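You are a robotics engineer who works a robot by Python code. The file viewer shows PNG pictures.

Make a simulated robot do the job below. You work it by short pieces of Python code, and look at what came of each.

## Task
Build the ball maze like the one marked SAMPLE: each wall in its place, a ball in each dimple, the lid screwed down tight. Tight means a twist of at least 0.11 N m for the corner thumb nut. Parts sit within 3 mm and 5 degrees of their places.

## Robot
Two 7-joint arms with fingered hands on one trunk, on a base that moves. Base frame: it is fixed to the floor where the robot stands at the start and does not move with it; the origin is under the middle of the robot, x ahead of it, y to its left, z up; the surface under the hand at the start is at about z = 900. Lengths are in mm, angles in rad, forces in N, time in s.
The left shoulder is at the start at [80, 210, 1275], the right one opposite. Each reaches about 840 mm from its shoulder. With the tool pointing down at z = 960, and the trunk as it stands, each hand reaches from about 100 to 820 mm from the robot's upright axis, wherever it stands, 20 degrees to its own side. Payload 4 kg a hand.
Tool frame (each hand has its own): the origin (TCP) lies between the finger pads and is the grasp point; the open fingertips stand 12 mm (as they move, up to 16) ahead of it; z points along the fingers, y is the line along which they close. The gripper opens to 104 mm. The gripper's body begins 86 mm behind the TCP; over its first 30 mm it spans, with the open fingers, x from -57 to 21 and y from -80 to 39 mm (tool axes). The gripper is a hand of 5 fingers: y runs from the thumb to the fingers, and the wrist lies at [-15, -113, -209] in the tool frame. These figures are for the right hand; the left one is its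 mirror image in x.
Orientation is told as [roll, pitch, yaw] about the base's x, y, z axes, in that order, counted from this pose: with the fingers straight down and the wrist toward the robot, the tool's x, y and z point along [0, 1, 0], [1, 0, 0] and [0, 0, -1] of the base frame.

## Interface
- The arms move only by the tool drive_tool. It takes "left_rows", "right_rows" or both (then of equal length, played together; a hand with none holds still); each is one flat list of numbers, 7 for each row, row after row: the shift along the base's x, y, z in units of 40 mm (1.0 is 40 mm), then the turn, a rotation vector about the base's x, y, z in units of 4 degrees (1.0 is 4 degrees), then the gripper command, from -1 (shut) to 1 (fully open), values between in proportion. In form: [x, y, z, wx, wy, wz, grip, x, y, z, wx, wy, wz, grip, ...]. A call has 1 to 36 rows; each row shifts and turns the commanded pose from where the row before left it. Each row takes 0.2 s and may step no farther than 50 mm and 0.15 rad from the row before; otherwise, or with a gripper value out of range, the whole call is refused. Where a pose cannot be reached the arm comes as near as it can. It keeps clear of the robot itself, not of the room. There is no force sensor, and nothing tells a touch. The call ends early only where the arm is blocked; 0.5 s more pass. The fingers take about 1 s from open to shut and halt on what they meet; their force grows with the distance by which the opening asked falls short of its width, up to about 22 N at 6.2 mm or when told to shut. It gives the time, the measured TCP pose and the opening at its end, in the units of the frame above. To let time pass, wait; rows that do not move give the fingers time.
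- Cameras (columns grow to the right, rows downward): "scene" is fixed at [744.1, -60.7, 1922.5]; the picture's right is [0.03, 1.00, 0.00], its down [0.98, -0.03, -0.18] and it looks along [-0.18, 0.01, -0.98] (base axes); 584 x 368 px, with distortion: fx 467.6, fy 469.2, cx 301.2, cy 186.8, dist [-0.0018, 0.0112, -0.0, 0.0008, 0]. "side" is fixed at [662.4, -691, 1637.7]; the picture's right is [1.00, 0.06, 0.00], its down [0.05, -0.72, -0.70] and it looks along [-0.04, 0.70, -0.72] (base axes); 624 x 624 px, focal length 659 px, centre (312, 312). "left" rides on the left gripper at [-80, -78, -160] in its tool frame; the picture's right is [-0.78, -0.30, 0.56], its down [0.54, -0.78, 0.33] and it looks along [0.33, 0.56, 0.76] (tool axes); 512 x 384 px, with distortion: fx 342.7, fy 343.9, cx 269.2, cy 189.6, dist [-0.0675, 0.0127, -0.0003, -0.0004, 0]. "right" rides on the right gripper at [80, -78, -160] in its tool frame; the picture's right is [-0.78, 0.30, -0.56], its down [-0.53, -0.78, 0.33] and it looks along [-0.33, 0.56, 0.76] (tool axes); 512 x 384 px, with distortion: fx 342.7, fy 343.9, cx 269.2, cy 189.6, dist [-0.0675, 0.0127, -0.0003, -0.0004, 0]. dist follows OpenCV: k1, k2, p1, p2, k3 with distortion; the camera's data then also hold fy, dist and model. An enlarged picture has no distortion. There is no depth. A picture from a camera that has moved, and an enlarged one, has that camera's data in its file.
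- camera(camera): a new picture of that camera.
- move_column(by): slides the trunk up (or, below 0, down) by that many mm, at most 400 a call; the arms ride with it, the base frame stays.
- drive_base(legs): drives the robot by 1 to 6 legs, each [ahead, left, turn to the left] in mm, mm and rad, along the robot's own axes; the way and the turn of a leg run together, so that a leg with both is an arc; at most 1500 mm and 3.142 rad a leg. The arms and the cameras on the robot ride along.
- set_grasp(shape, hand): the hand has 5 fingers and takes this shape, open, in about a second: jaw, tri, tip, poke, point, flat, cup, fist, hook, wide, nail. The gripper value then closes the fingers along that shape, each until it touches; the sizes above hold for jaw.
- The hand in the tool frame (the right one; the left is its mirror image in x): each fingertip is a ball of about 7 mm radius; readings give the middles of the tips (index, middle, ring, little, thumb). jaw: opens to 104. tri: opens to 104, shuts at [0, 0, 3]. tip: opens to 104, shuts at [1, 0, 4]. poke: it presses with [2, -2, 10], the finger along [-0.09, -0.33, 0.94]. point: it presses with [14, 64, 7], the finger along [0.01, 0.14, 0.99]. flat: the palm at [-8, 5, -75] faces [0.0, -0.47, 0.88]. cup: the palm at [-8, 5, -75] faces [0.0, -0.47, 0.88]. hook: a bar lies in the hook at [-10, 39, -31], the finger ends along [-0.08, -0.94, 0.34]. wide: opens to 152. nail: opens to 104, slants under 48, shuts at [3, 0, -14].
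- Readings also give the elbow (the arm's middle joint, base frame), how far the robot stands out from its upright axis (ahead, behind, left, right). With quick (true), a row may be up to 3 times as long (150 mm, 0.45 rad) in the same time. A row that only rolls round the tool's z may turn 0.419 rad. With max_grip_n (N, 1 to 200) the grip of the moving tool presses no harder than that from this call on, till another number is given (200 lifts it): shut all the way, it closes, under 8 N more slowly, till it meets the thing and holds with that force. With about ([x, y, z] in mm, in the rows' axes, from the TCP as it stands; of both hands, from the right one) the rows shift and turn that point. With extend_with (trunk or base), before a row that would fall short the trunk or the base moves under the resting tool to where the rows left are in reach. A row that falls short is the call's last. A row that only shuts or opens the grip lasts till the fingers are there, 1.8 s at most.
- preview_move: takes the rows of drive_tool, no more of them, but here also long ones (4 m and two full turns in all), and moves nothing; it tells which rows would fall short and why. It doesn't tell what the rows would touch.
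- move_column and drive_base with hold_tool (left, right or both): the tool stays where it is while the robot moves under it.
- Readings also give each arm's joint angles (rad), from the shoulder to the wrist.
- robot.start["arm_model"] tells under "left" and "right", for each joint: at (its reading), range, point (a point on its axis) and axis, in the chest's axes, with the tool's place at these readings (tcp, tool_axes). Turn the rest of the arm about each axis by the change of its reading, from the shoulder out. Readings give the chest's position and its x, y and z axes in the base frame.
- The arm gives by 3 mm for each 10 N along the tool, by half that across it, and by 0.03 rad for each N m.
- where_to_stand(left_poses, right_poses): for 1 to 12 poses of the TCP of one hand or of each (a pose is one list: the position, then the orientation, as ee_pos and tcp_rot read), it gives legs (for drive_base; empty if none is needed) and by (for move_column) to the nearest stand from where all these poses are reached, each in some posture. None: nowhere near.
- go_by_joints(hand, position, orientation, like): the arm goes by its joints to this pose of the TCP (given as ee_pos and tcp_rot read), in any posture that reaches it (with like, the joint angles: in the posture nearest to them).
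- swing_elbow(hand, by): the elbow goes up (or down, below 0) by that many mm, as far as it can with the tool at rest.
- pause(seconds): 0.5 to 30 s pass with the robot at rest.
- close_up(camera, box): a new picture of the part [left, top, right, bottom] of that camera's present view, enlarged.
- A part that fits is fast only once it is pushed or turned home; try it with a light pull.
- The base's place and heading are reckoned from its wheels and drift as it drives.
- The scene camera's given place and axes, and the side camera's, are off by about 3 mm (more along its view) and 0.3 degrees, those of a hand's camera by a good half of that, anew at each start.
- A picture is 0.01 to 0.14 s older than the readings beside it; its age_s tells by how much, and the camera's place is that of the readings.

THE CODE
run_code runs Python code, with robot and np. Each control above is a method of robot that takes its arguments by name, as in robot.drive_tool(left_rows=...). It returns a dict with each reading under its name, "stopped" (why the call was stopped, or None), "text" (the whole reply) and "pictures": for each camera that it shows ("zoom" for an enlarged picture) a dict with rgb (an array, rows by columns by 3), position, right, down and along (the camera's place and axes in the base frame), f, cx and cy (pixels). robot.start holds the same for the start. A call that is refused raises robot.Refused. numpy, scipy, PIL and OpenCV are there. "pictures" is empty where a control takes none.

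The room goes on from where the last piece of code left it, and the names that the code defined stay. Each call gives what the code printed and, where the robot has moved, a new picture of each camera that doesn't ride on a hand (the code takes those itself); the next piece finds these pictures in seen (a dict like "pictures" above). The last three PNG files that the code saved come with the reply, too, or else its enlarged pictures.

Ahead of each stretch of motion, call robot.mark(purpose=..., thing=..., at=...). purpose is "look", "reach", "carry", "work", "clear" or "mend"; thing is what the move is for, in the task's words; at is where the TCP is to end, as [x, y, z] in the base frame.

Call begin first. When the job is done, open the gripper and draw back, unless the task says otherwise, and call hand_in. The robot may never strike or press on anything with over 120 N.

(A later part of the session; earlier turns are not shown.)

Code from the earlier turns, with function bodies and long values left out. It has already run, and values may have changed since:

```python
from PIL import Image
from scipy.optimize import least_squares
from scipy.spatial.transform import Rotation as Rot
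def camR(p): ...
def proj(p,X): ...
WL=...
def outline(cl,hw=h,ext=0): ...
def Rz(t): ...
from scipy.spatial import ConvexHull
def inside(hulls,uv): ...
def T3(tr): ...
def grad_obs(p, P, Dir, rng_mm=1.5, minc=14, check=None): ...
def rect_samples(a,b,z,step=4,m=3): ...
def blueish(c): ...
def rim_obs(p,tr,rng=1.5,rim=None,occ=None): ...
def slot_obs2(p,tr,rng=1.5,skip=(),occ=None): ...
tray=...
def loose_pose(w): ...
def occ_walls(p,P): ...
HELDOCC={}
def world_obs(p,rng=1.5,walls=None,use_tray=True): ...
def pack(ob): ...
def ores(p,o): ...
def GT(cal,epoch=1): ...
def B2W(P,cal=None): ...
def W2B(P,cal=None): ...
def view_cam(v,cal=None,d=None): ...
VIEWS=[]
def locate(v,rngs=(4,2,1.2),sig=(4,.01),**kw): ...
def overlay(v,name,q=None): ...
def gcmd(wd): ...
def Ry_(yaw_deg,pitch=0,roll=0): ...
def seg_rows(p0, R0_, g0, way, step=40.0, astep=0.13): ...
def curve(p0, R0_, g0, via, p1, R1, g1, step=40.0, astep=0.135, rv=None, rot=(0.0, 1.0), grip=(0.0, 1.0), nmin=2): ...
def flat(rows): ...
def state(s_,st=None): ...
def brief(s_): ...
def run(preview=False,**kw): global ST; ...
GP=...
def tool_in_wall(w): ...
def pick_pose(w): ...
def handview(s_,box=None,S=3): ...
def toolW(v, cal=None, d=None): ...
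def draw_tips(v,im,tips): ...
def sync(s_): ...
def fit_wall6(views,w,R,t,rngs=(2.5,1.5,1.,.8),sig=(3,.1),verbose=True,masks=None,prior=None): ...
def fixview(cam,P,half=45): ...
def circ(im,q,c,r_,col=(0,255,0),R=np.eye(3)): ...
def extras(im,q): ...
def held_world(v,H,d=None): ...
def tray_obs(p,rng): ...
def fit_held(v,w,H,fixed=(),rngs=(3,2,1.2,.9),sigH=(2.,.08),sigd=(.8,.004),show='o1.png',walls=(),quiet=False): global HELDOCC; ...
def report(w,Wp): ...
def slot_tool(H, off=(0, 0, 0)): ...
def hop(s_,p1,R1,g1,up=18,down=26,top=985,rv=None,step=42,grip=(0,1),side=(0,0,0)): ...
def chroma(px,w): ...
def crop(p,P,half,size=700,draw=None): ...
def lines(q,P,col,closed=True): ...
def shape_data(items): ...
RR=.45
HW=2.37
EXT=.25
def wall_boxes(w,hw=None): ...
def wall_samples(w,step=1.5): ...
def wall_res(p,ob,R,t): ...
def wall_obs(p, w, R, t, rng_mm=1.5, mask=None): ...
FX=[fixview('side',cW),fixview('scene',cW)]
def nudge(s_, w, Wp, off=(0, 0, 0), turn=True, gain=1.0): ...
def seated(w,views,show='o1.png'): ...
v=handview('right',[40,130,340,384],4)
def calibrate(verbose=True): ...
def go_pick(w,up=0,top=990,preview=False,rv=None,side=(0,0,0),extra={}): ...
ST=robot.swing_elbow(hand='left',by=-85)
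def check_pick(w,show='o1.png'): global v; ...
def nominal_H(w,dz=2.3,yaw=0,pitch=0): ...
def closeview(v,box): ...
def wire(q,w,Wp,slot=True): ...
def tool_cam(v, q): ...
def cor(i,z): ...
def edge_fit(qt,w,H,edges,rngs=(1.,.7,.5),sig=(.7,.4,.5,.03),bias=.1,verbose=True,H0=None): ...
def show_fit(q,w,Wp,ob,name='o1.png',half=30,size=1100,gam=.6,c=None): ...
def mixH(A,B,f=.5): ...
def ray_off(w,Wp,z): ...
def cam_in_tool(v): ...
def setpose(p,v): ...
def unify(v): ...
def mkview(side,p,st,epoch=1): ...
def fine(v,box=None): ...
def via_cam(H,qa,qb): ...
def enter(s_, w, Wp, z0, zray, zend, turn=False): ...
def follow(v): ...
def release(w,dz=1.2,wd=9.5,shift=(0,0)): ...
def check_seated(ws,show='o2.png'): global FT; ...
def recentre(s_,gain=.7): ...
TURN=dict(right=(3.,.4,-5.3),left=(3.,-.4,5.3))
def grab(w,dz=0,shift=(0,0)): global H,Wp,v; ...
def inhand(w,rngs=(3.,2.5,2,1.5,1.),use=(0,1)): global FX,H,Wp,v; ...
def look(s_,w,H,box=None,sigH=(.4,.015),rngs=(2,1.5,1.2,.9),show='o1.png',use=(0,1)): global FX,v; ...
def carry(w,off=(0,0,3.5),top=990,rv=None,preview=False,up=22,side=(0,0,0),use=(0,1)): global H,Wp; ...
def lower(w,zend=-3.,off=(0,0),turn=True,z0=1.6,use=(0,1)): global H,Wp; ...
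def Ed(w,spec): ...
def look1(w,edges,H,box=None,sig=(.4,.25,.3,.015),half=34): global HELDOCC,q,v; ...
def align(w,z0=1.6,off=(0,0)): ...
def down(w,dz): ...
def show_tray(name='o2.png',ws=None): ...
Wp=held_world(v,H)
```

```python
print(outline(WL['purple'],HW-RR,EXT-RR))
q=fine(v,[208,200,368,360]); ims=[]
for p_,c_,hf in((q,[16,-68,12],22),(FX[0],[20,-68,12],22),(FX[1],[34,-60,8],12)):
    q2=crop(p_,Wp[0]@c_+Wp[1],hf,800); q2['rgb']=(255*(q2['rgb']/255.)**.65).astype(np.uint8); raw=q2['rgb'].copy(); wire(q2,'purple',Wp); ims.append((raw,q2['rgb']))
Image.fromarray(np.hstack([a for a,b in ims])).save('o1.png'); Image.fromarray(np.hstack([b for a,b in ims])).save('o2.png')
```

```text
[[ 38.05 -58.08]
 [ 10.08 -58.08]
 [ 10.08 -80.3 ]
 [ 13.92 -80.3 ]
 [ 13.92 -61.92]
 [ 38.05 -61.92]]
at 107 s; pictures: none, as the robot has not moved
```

View /workdir/runs/start0/o1.png

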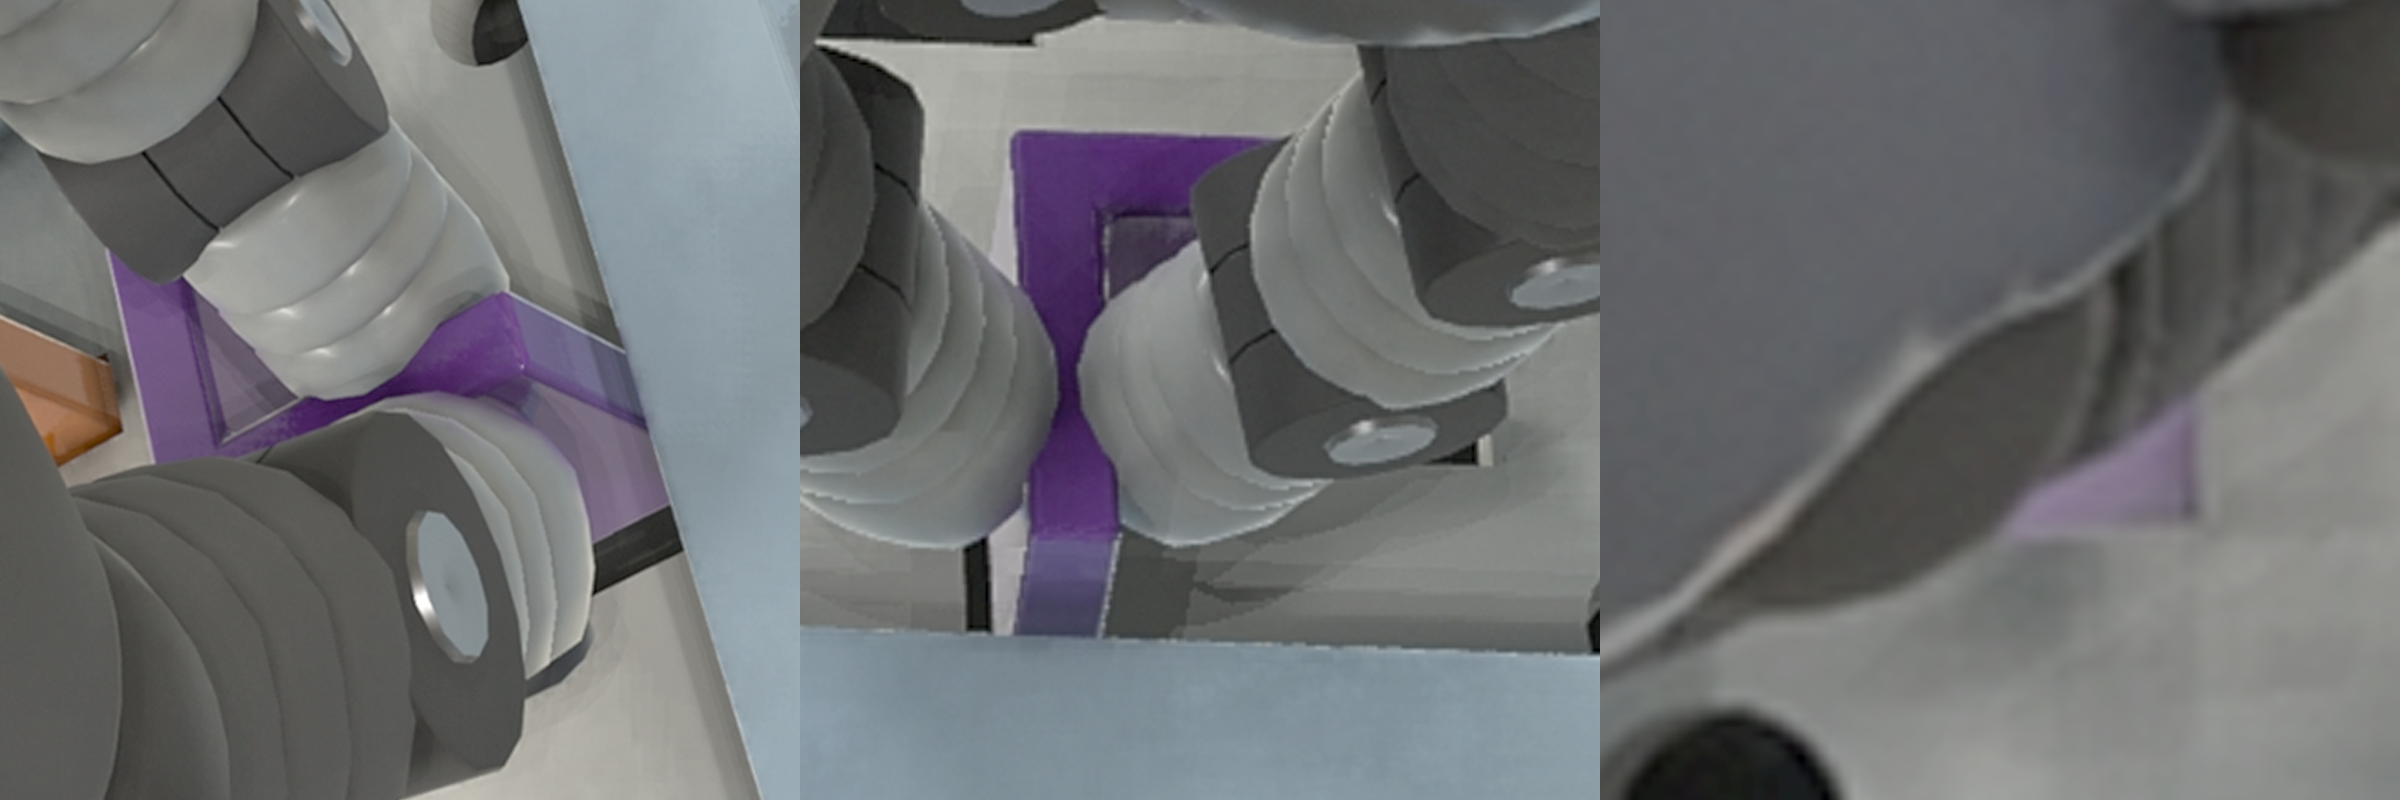

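View /workdir/runs/start0/o2.png

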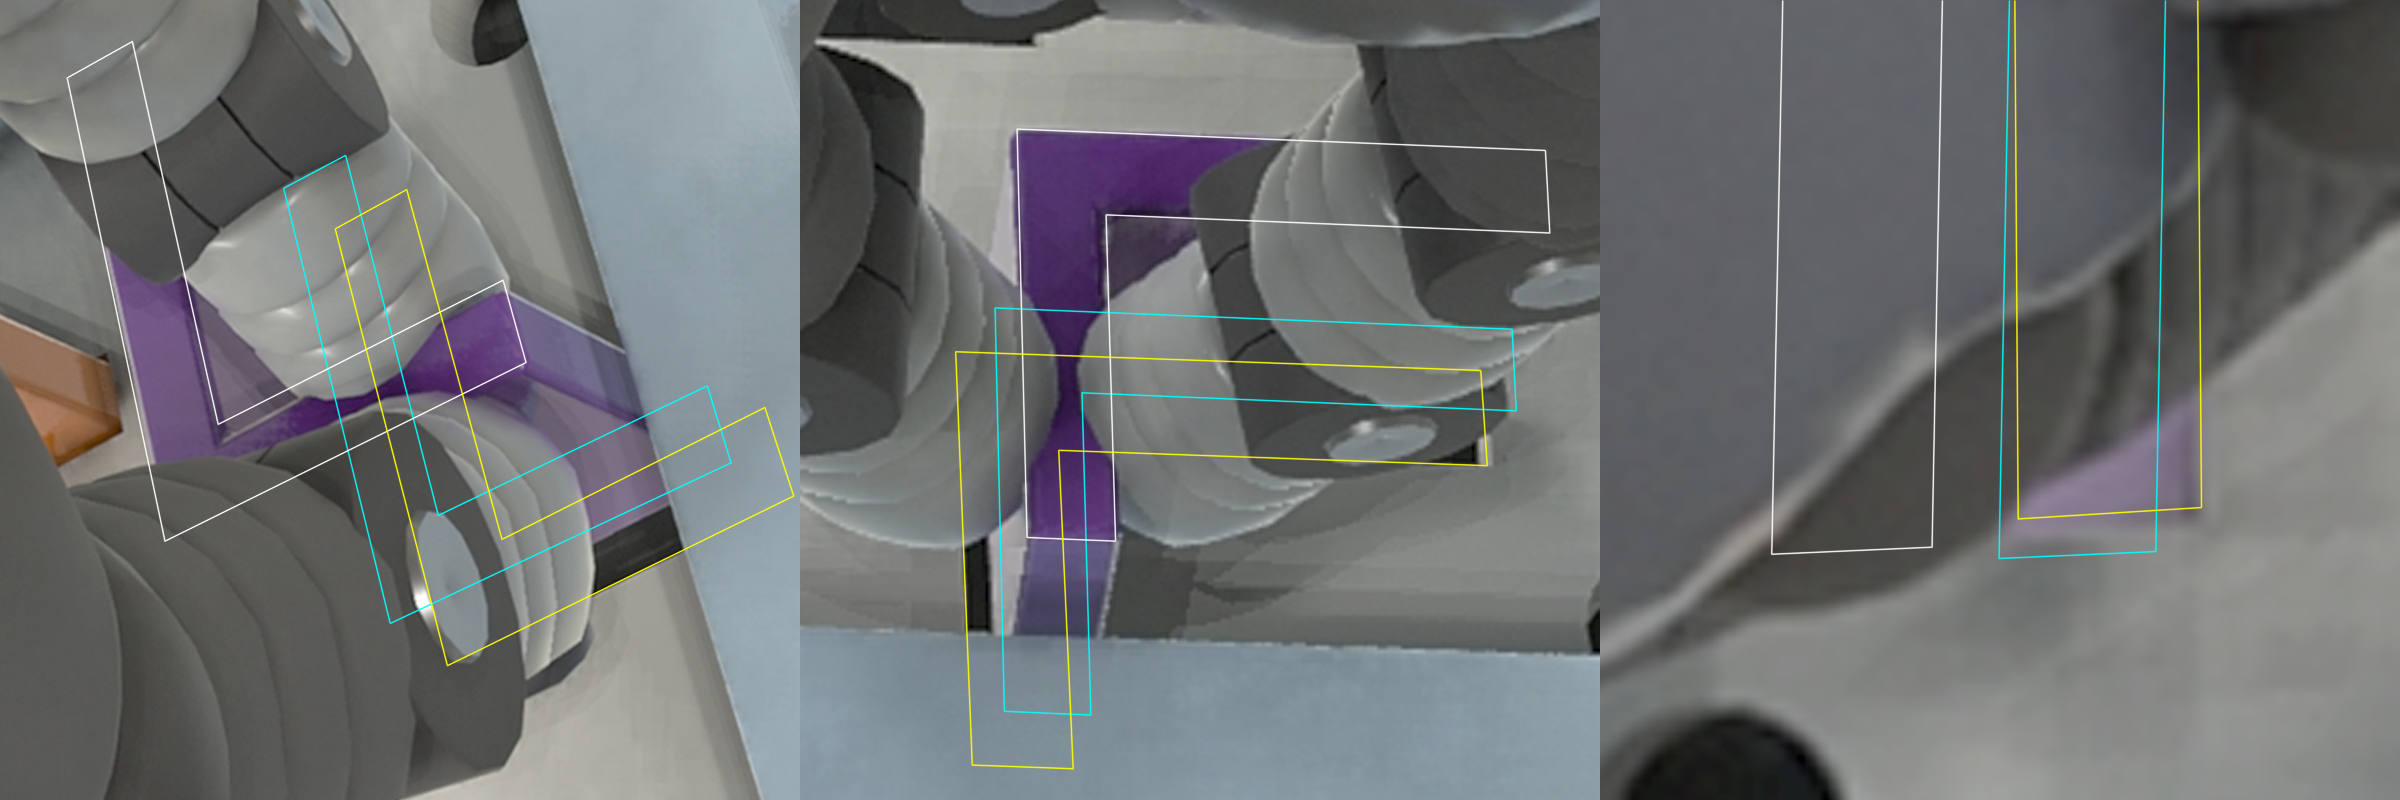

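```python
CR=[crop(p_,Wp[0]@c_+Wp[1],hf,800) for p_,c_,hf in((q,[16,-68,12],22),(FX[0],[20,-68,12],22),(FX[1],[34,-60,8],12))]
def manual_fit(w,Wp,items,sig=(3,.05)):
    c=Wp[0]@np.r_[GP[w][1],18]+Wp[1]
    def pose(x): Rd=Rot.from_rotvec(x[3:]).as_matrix(); return Rd@Wp[0],Rd@(Wp[1]-c)+c+x[:3]
    L=[]
    for cam,spec,pts,sd,*sgn in items:
        A,B,_,_=Ed(w,[(*spec,0,1)])[0]; A,B=np.array(A),np.array(B); ua,ub=proj(cam,np.array([A,B])@Wp[0].T+Wp[1]); d=(ub-ua)/np.linalg.norm(ub-ua); n=np.array([-d[1],d[0]])
        hulls=[ConvexHull(proj(cam,b@Wp[0].T+Wp[1])).equations for b in wall_boxes(w)]; m=ua+d*((np.mean(pts,0)-ua)@d)
        s_=(-1 if inside(hulls,(m+n*2)[None])[0] else 1) if not sgn else np.sign(n@sgn[0])
        L.append((cam,A,B,np.array(pts,float),sd,s_))
    def rs(x):
        R,t=pose(x); r=[]
        for cam,A,B,pts,sd,s_ in L:
            ua,ub=proj(cam,np.array([A,B])@R.T+t); d=(ub-ua)/np.linalg.norm(ub-ua); n=s_*np.array([-d[1],d[0]]); ppm=cam['f']/((c-cam['position'])@camR(cam)[2])
            r+=list((((pts-ua)@n)/ppm-RR-.03)/sd)
        return np.r_[r,x[:3]/sig[0],x[3:]/sig[1]]
    s=least_squares(rs,np.zeros(6),x_scale=[1,1,1,.03,.03,.03],loss='soft_l1'); print('res',s.fun[:-6].round(1),'sd',np.sqrt(np.diag(np.linalg.inv(s.jac.T@s.jac)))*[1,1,1,57,57,57])
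    return pose(s.x)
Wn=manual_fit('purple',Wp,[(CR[0],('t',0,1),[(106,256),(153,460)],.1),(CR[0],('v',3,0),[(512,292),(625,350)],.1),(CR[0],('b',1,2),[(596,543),(668,507)],.1),(CR[0],('t',3,4),[(442,324),(500,292)],.2),
 (CR[1],('t',0,1),[(225,131),(480,138)],.12),(CR[1],('b',1,2),[(189,545),(192,628)],.15),(CR[1],('v',1,0),[(211,142),(193,255)],.2),(CR[1],('v',3,0),[(319,545),(304,635)],.15),(CR[1],('t',3,4),[(316,480),(318,530)],.2),
 (CR[2],('b',0,1),[(600,430),(600,500)],.25),(CR[2],('v',0,0),[(440,533),(580,524)],.2)])
report('purple',Wn); R_,t_=toolW(v); Hn=(R_.T@Wn[0],R_.T@(Wn[1]-t_)); print(-Hn[0].T@Hn[1]-[*GP['purple'][1],0],np.degrees(Rot.from_matrix(Hn[0]@tool_in_wall('purple')[0]).as_rotvec()))
ims=[]
for c_ in CR:
    q2=dict(c_); q2['rgb']=(255*(q2['rgb']/255.)**.65).astype(np.uint8); wire(q2,'purple',Wn); ims.append(q2['rgb'])
Image.fromarray(np.hstack(ims)).resize((1800,600)).save('o1.png')
```

```text
res [ 0.9  0.   0.5  1.6  0.7  1.  -1.  -0.9  0.8  1.   0.1  0.6 -0.4 -1.1  0.6  1.8 -0.1 -0.3 -0.3 -0.5  0.   0.3] sd [0.08 0.13 0.2  0.9  0.34 0.32]
purple against slot: turn [-0.13  0.2   0.49] foot offsets [[0.65, 1.5, 3.14], [0.65, 1.27, 3.23], [0.82, 1.28, 3.28]]
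[-0.68 -0.5  21.92] [3.8  0.51 2.83]
at 107 s; pictures: o1.png
```

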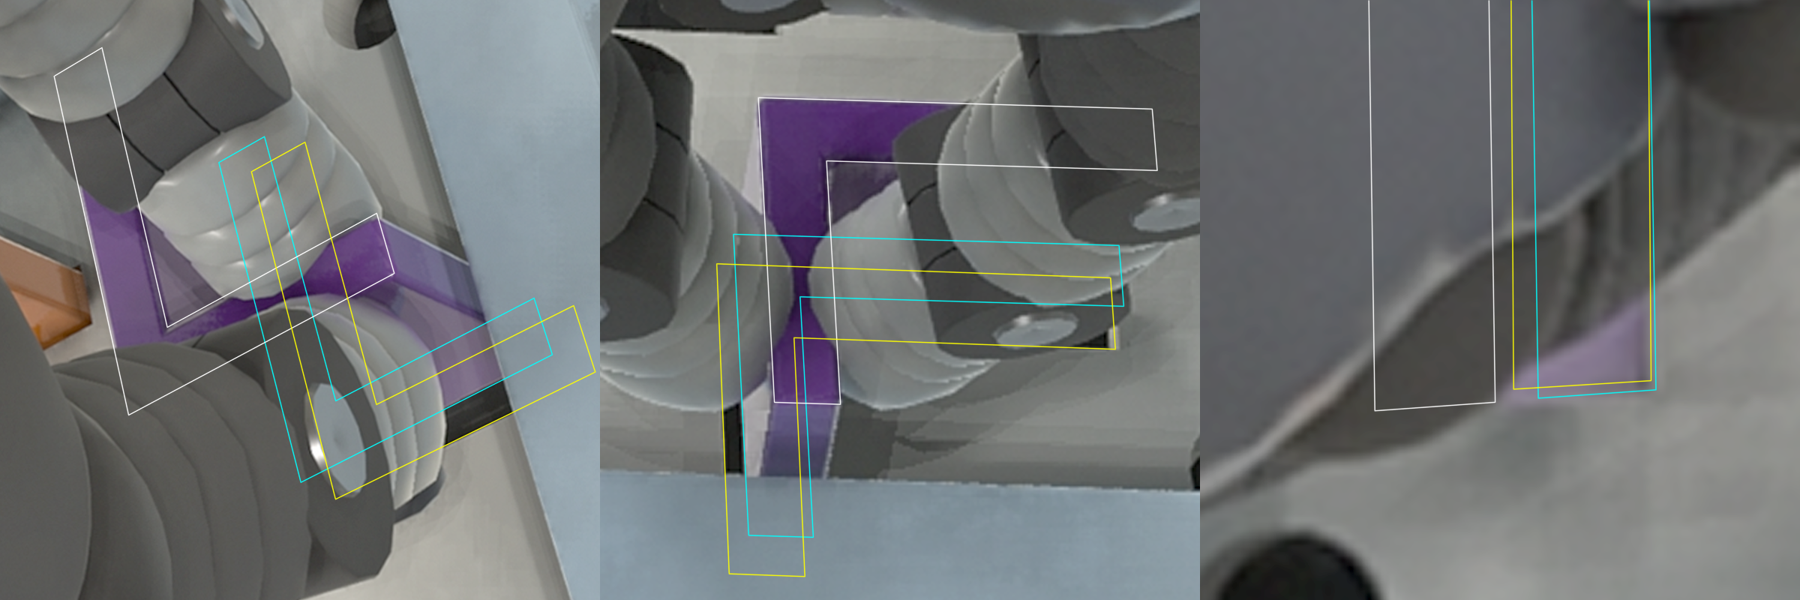

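```python
H,Wp=Hn,Wn
VIEWS.append(v); p0,R=nudge('left','purple',Wp,(0,0,1.4)); p2=p0-[0,0,4.6]; v['used']=True
robot.mark(purpose='carry',thing='purple wall',at=p2.round(1).tolist())
run(left=[(p0,R,-1,1),(p0,R,-1,1),(p2,R,-1,3),(p2,R,-1,2)])
def relook(w,H,c_=None):
    global v,q,FX,HELDOCC
    s_=GP[w][0]; v=handview(s_,[40,130,340,384] if s_=='right' else [195,130,495,384],4)
    HELDOCC={w:held_world(v,H)}; locate(v,rngs=(2.5,1.2,.8),sig=(1,.004),walls=[]); HELDOCC={}; Wp=held_world(v,H); report(w,Wp); follow(v)
    cW=Wp[0]@np.r_[np.mean(WL[w],0),10]+Wp[1]; FX=[fixview('side',cW),fixview('scene',cW)]; ims=[]
    for p_ in [view_cam(v,d=v['d'])]+FX:
        q2=crop(p_,cW,26,600); q2['rgb']=(255*(q2['rgb']/255.)**.7).astype(np.uint8); wire(q2,w,Wp); ims.append(q2['rgb'])
    Image.fromarray(np.hstack(ims)).save('o1.png'); return Wp
Wp=relook('purple',H)
```

```text
left t 108.6 pos [ 722.  -365.4  931.9] rot [-0.69 -3.61  4.13] err [-0.92 -1.29  1.32] [ 0.18  0.26 -0.21] w 2.1 tips [-0.7, 8.0, 3.9] [-1.1, -7.1, 2.0] elbow [408.0, -118.5, 1094.0] q [-0.73  0.99 -0.27  0.67 -0.37 -1.24  1.06] chest [151.6, -174.2, 1274.8]  
left d [ 0.2   0.49 -0.32] [0.11 0.04 0.05] sd 0.06 {'tray': 64} out 0
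purple against slot: turn [-0.07  0.18 -0.14] foot offsets [[0.05, 0.37, -3.17], [0.05, 0.43, -3.09], [-0.0, 0.44, -3.07]]
true minus command [ 0.2  -0.62  1.26] [ 0.25  0.31 -0.11]
at 109 s; pictures: scene, side, o1.png
```

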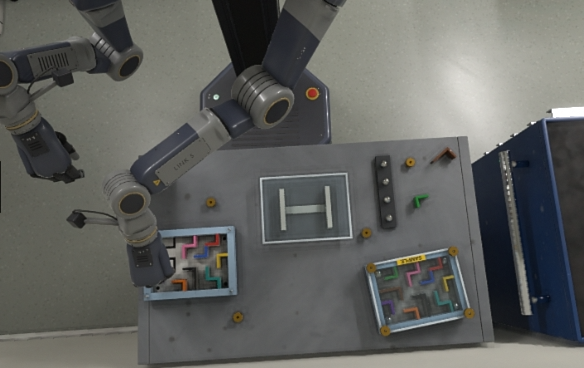

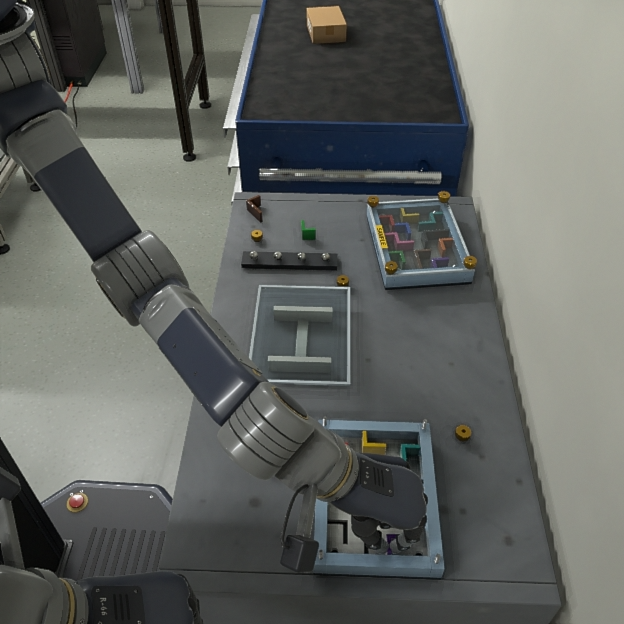

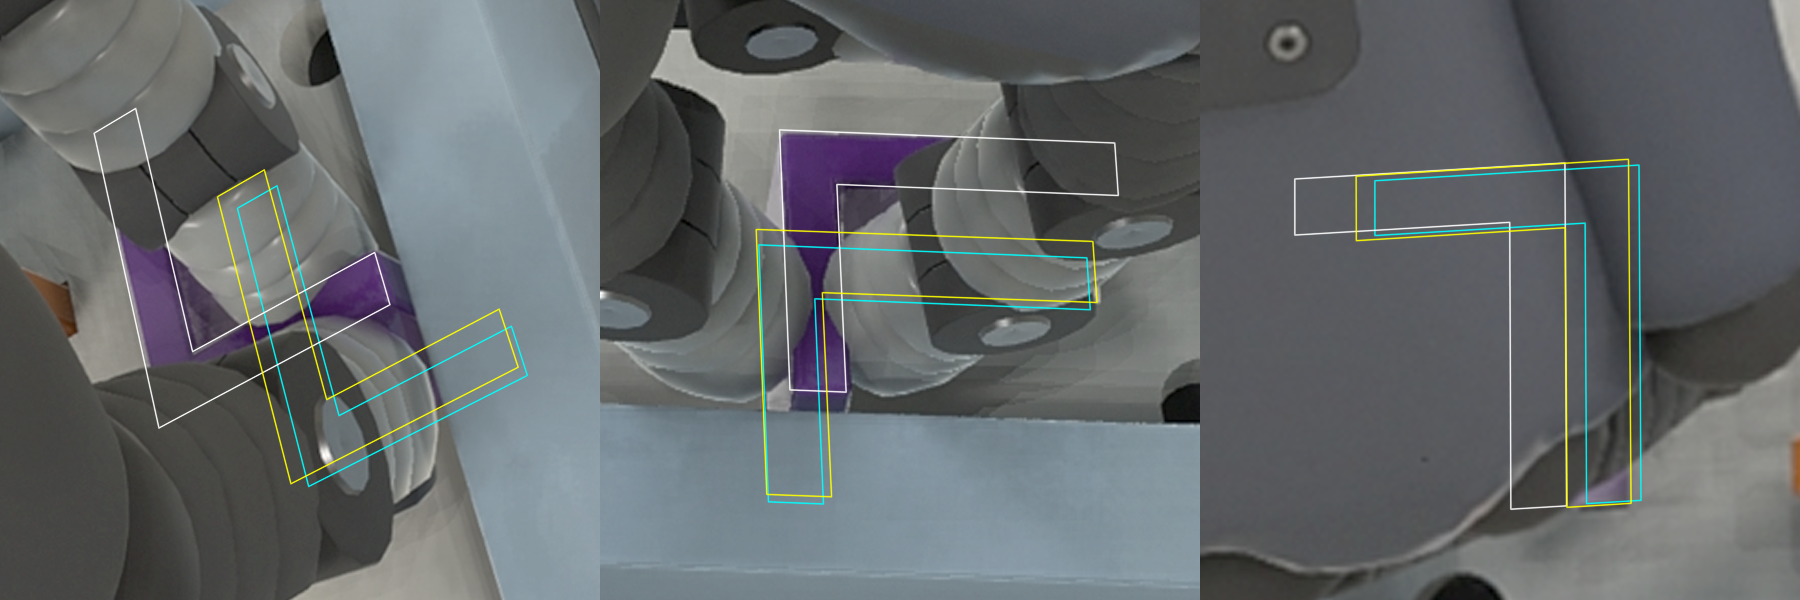

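```python
release('purple',.8); recentre('left')
go_pick('brown',top=1005); check_pick('brown'); follow(v); check_seated(['purple'])
```

```text
left t 110.6 pos [ 721.8 -363.1  959.6] rot [-0.86 -3.61  4.24] err [-1.12  1.01  1.82] [ 0.    0.25 -0.11] w 9.7 tips [-0.1, 10.4, 3.9] [-0.3, -12.7, 3.1] elbow [413.2, -120.1, 1101.2] q [-0.72  1.01 -0.26  0.73 -0.36 -1.31  1.02] chest [151.4, -174.1, 1274.8]  
left t 115.0 pos [486.5 265.2 924.7] rot [-0.17 -0.06 39.36] err [-1.09  0.37  0.28] [-0.14 -0.19 -0.19] w 16.9 tips [-0.2, 15.2, 4.1] [0.6, -16.4, 3.6] elbow [210.5, 21.6, 976.4] q [ 0.37 -0.02  0.44  2.08  0.09 -1.42 -0.1 ] chest [150.6, -171.8, 1275.6]  
left d [-1.2   0.   -0.37] [ 0.02 -0.57  0.02] sd 0.06 {'brown': 69} out 3
TCP off its aim, tool axes [ 1.06 -1.01 -0.29]
true minus command [-1.45  0.17  0.29] [-0.18 -0.82 -0.11]
purple against slot: turn [-4.39  0.85  1.07] foot offsets [[-0.42, -1.76, -4.12], [-0.41, -2.24, -3.71], [-0.01, -2.17, -2.14]]
  top over rim [0.38 0.79 2.36] [36, 32]
at 115 s; pictures: scene, side, o1.png, o2.png
```

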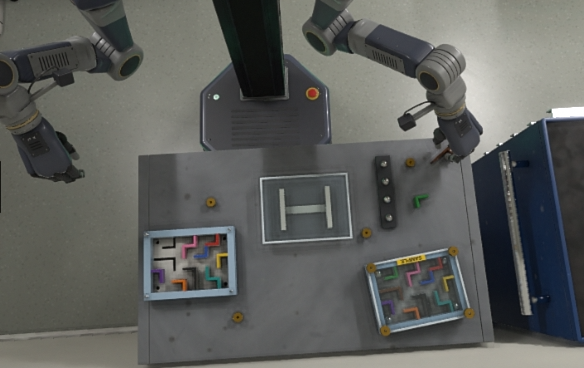

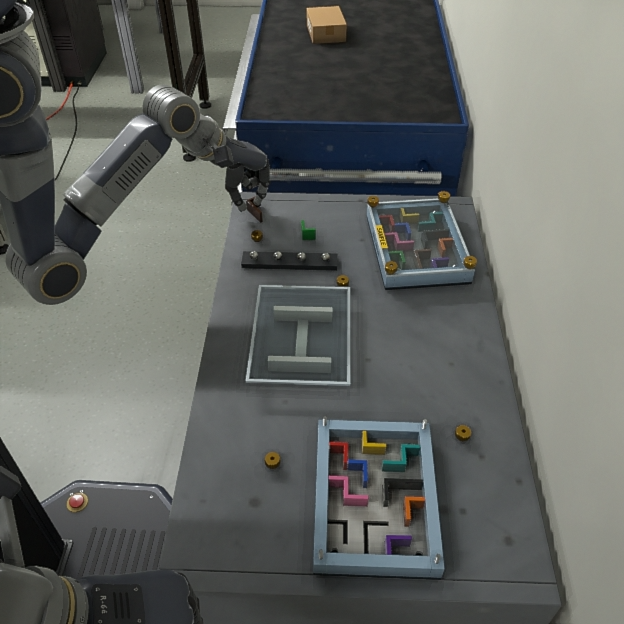

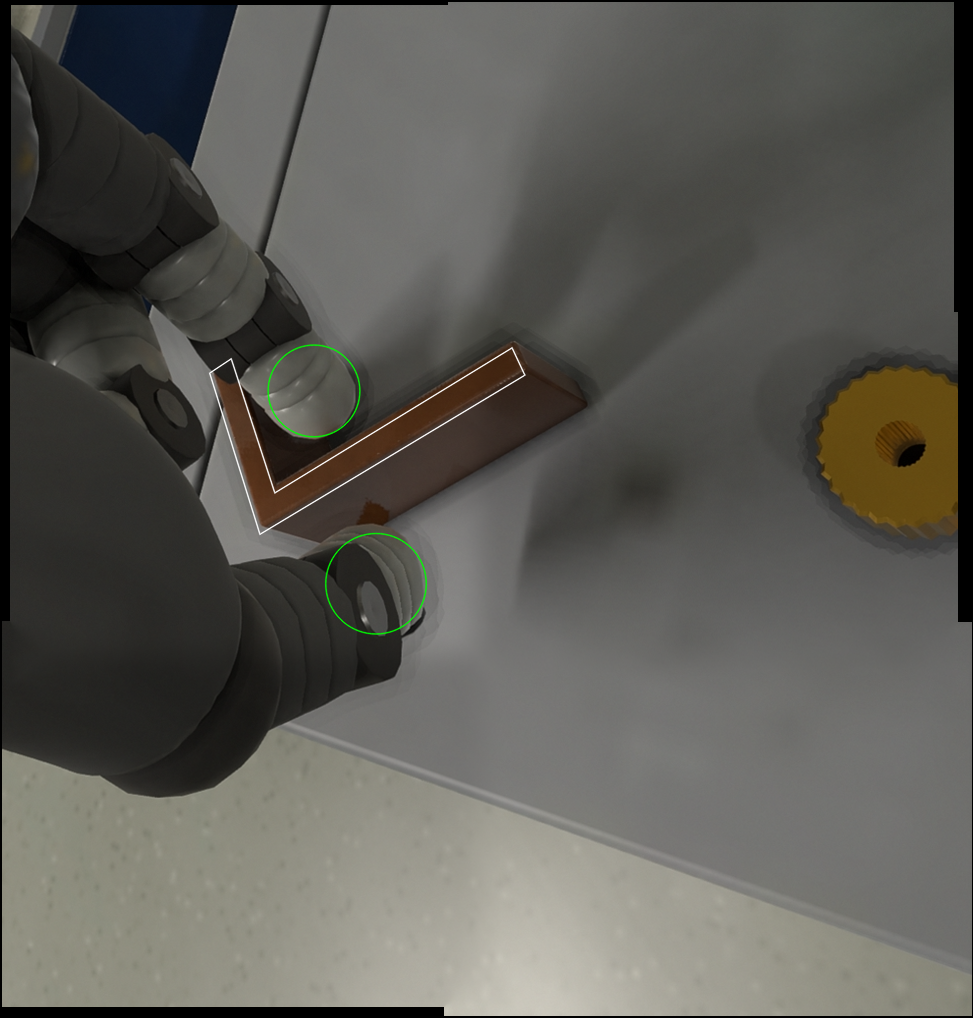

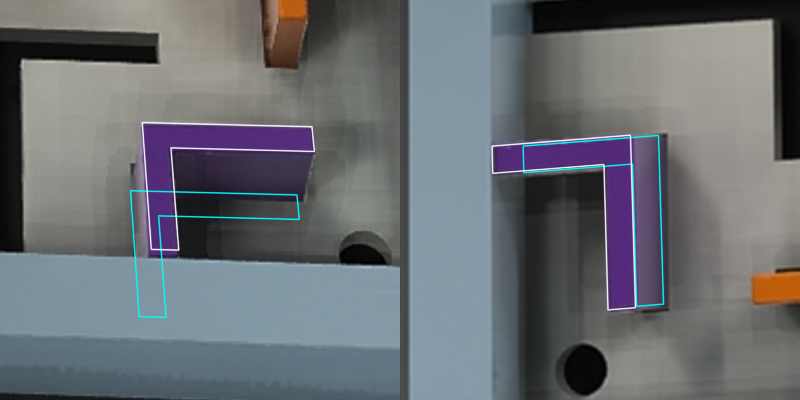

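```python
show_tray()
v['used']=True
grab('brown',dz=-.2,shift=(-1.,1.3))
```

```text
left t 117.2 pos [488.8 264.2 925.6] rot [-0.23 -0.11 39.48] err [-0.43 -0.68  1.38] [-0.15 -0.28 -0.08] w 1.1 tips [-2.2, 5.8, 4.0] [-0.6, -7.8, 3.0] elbow [211.4, 20.6, 973.2] q [ 0.36 -0.01  0.44  2.07  0.08 -1.41 -0.1 ] chest [150.6, -171.9, 1275.6]  
view d [-0.65 -0.16 -0.08] [-0.    0.02  0.01] n world 0 rms 0.00 | in hand moved [-0.74 -0.8   1.02] [-1.32  1.24  0.75] n 56 [54, 142] rms [0.08 0.1  0.18] foot sd [0.19 0.3  0.38]
TCP in wall [ 0.81  0.92 22.25] wall turned in hand [2.43 1.03 7.13]
view d [0. 0. 0.] [-0. -0.  0.] n world 0 rms 0.00 | in hand moved [-0.02 -0.03 -0.03] [-0.24 -0.42  0.24] n 56 [] rms [0.09] foot sd [0.82 0.97 1.05]
hand only: TCP in wall [ 0.85  0.91 22.22]
at 117 s; pictures: scene, side, o2.png, o1.png
```

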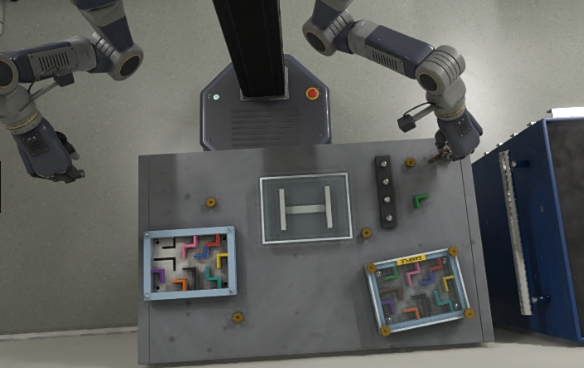

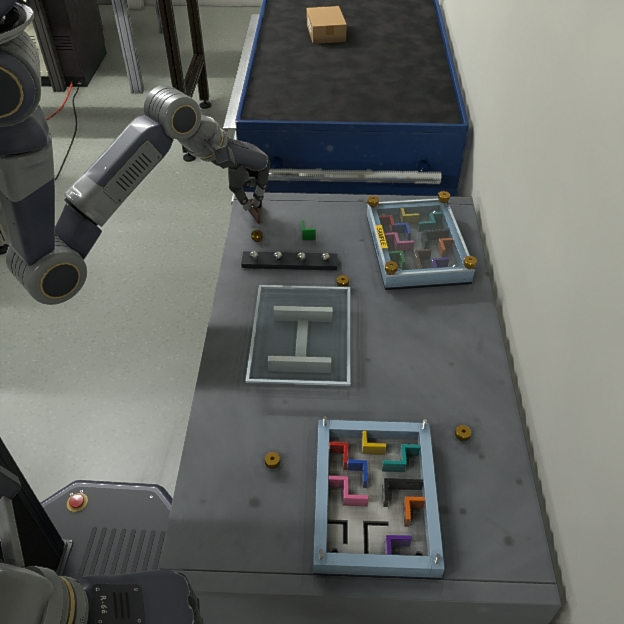

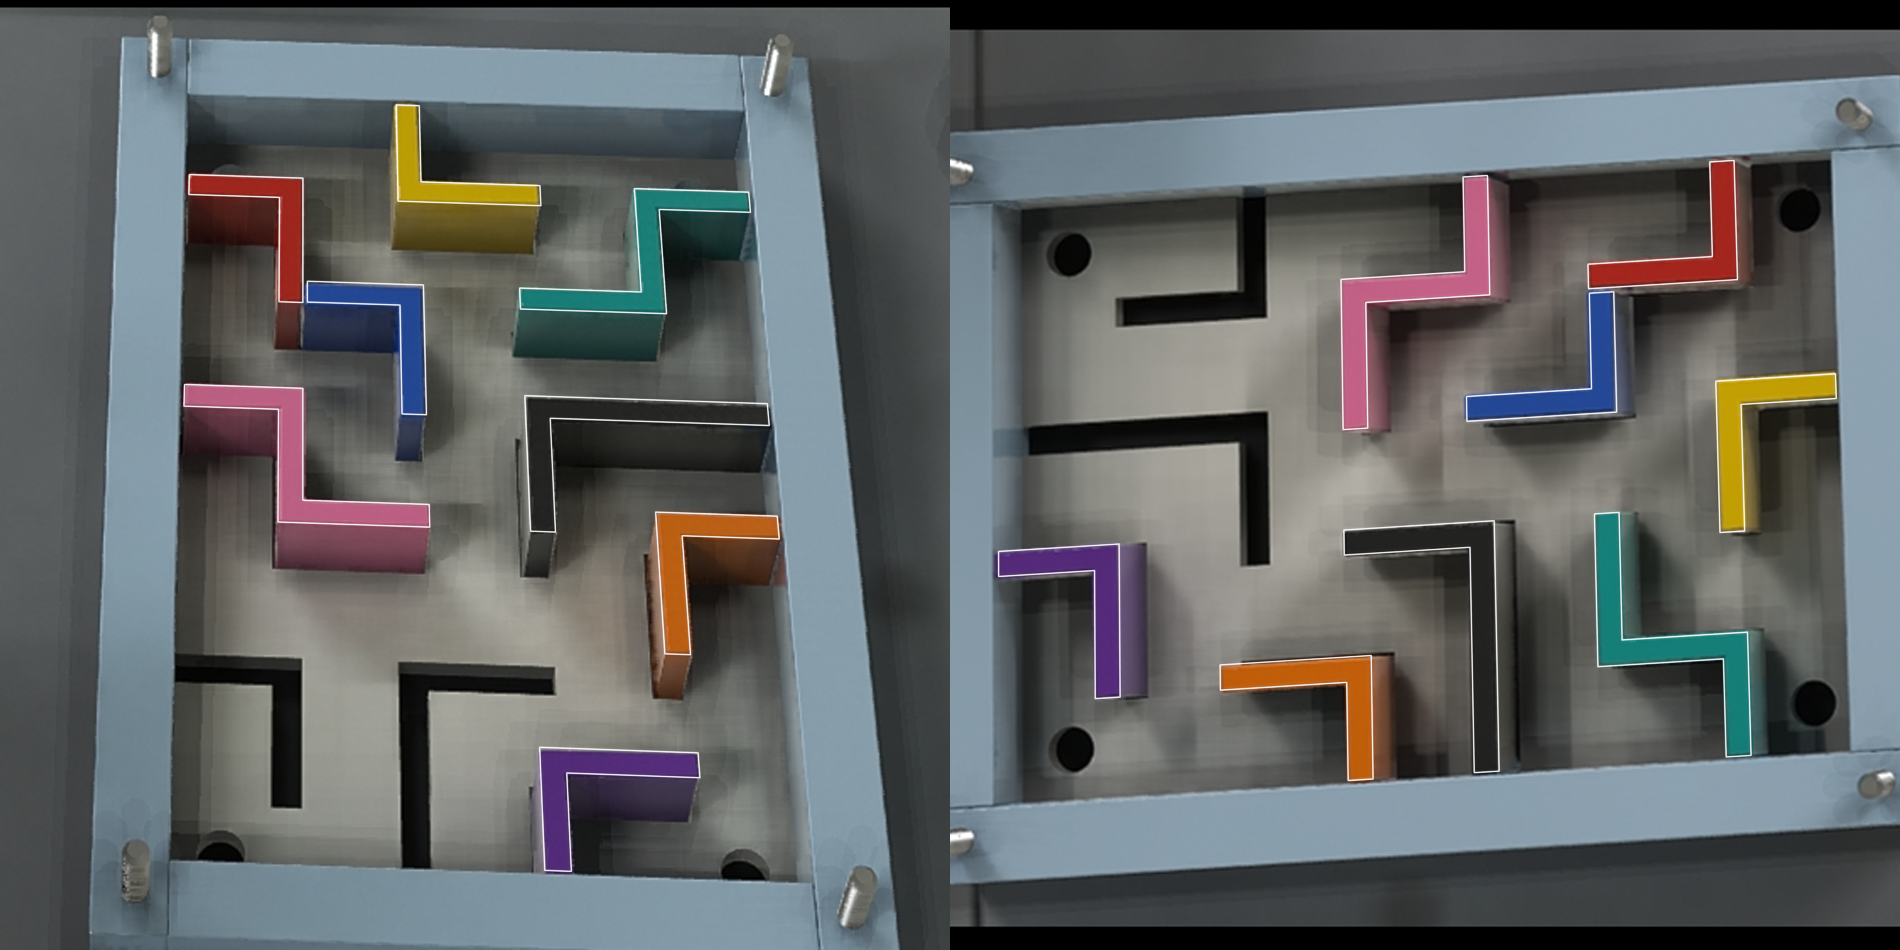

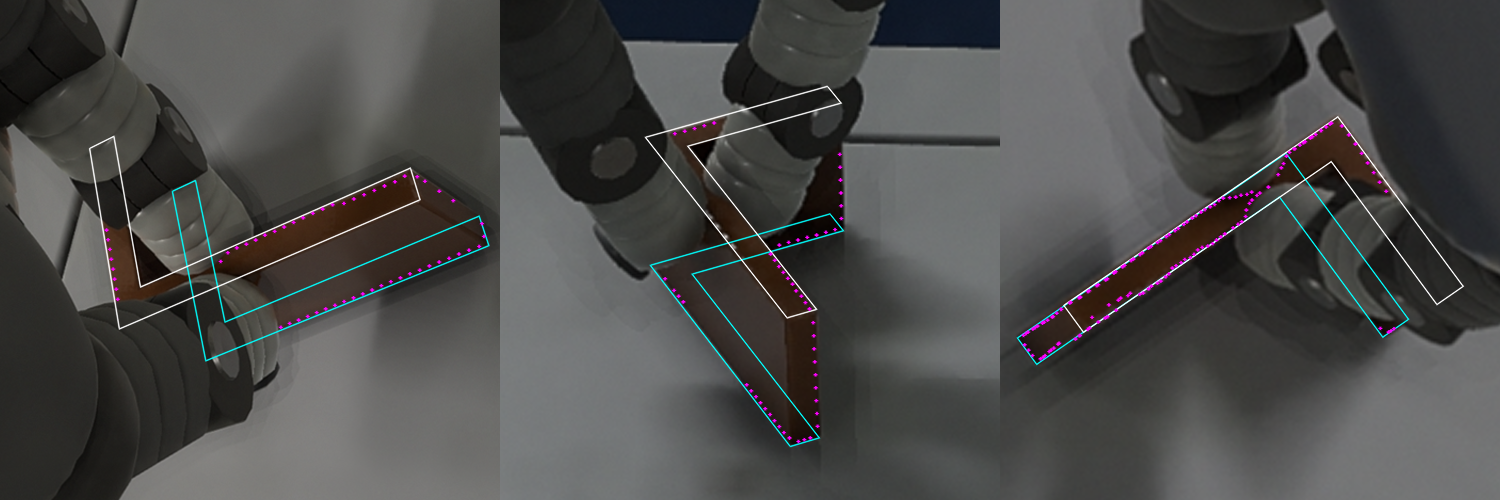

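```python
def relax(H,deg):
    Rd=Rz(np.radians(deg)); return Rd@H[0],Rd@(H[1]-[0,0,4])+[0,0,4]
H=relax(H,-1.2)
carry('brown',(0,1.8,4.),up=26,top=1005)
```

```text
left t 122.0 pos [ 699.  -339.8  938.4] rot [-1.38 -2.46  7.51] err [-0.87 -0.02 -0.88] [-0.28 -0.15  0.03] w 0.9 tips [-2.6, 3.1, 3.3] [-1.4, -5.0, 1.9] elbow [398.4, -103.8, 1068.8] q [-0.71  0.88 -0.26  0.9  -0.38 -1.38  1.06] chest [151.4, -174.1, 1273.8]  
view d [-0.08  0.59  0.49] [ 0.13 -0.01  0.05] n world 87 rms 0.05 | in hand moved [-0.47  1.1   0.34] [ 0.52 -0.04 -2.62] n 13 [30, 0] rms [0.26 0.57 0.  ] foot sd [0.21 0.25 0.35]
brown against slot: turn [-0.33  0.34  2.69] foot offsets [[0.35, 2.6, 3.18], [0.38, 1.37, 3.34], [2.47, 1.41, 3.59]]
true minus command [-0.14  0.1  -0.33] [-0.12 -0.21  0.09]
at 122 s; pictures: scene, side, o1.png
```

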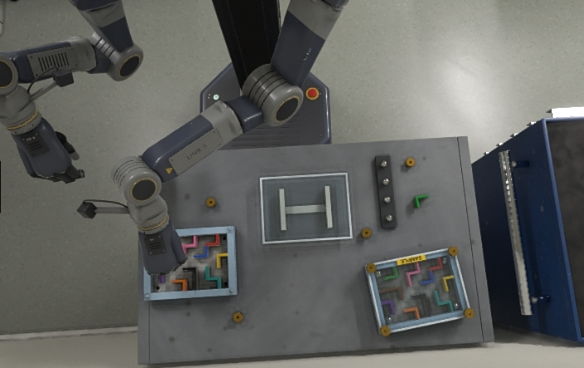

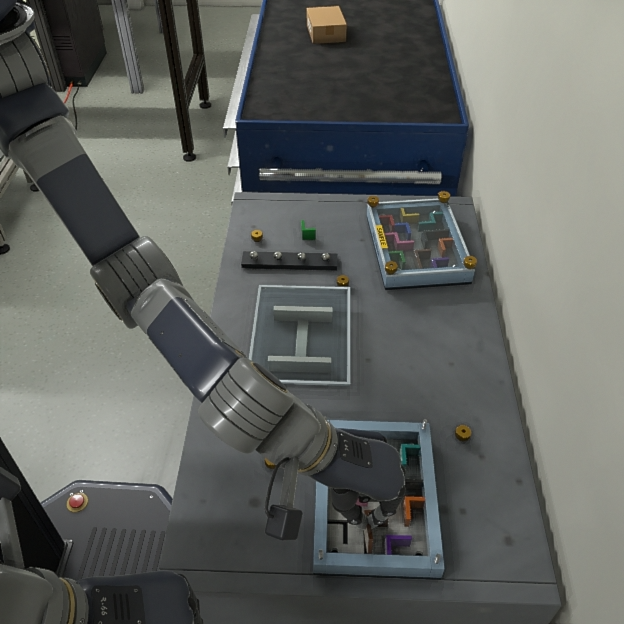

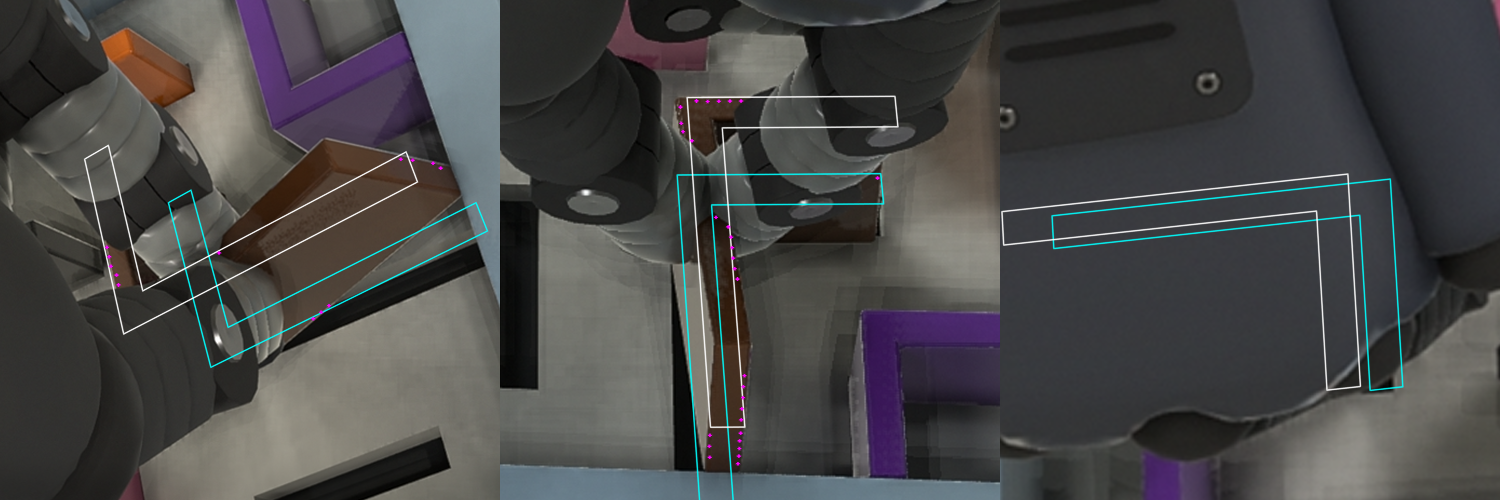

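```python
print(outline(WL['brown'],HW-RR,EXT-RR))
q=fine(v,[208,160,420,360]); Rt,tt=T3(tray)
CR=[crop(p_,Rt@c_+tt,hf,900) for p_,c_,hf in((q,[-6,-55,14],34),(FX[0],[-4,-56,14],34))]
ims=[]
for c_ in CR:
    im=(255*(c_['rgb']/255.)**.65).astype(np.uint8); ims.append(im)
Image.fromarray(np.hstack(ims)).save('o1.png'); print(ST['left_fingertips'])
robot.close_up(camera='left',box=[200,180,400,340]);
```

```text
[[ 14.05 -34.08]
 [-13.92 -34.08]
 [-13.92 -80.3 ]
 [-10.08 -80.3 ]
 [-10.08 -37.92]
 [ 14.05 -37.92]]
[[-2.6, 3.1, 3.3], [8.3, -2.4, -59.4], [25.1, -4.6, -64.7], [37.2, -7.1, -70.5], [-1.4, -5.0, 1.9]]
at 122 s; pictures: o1.png
```

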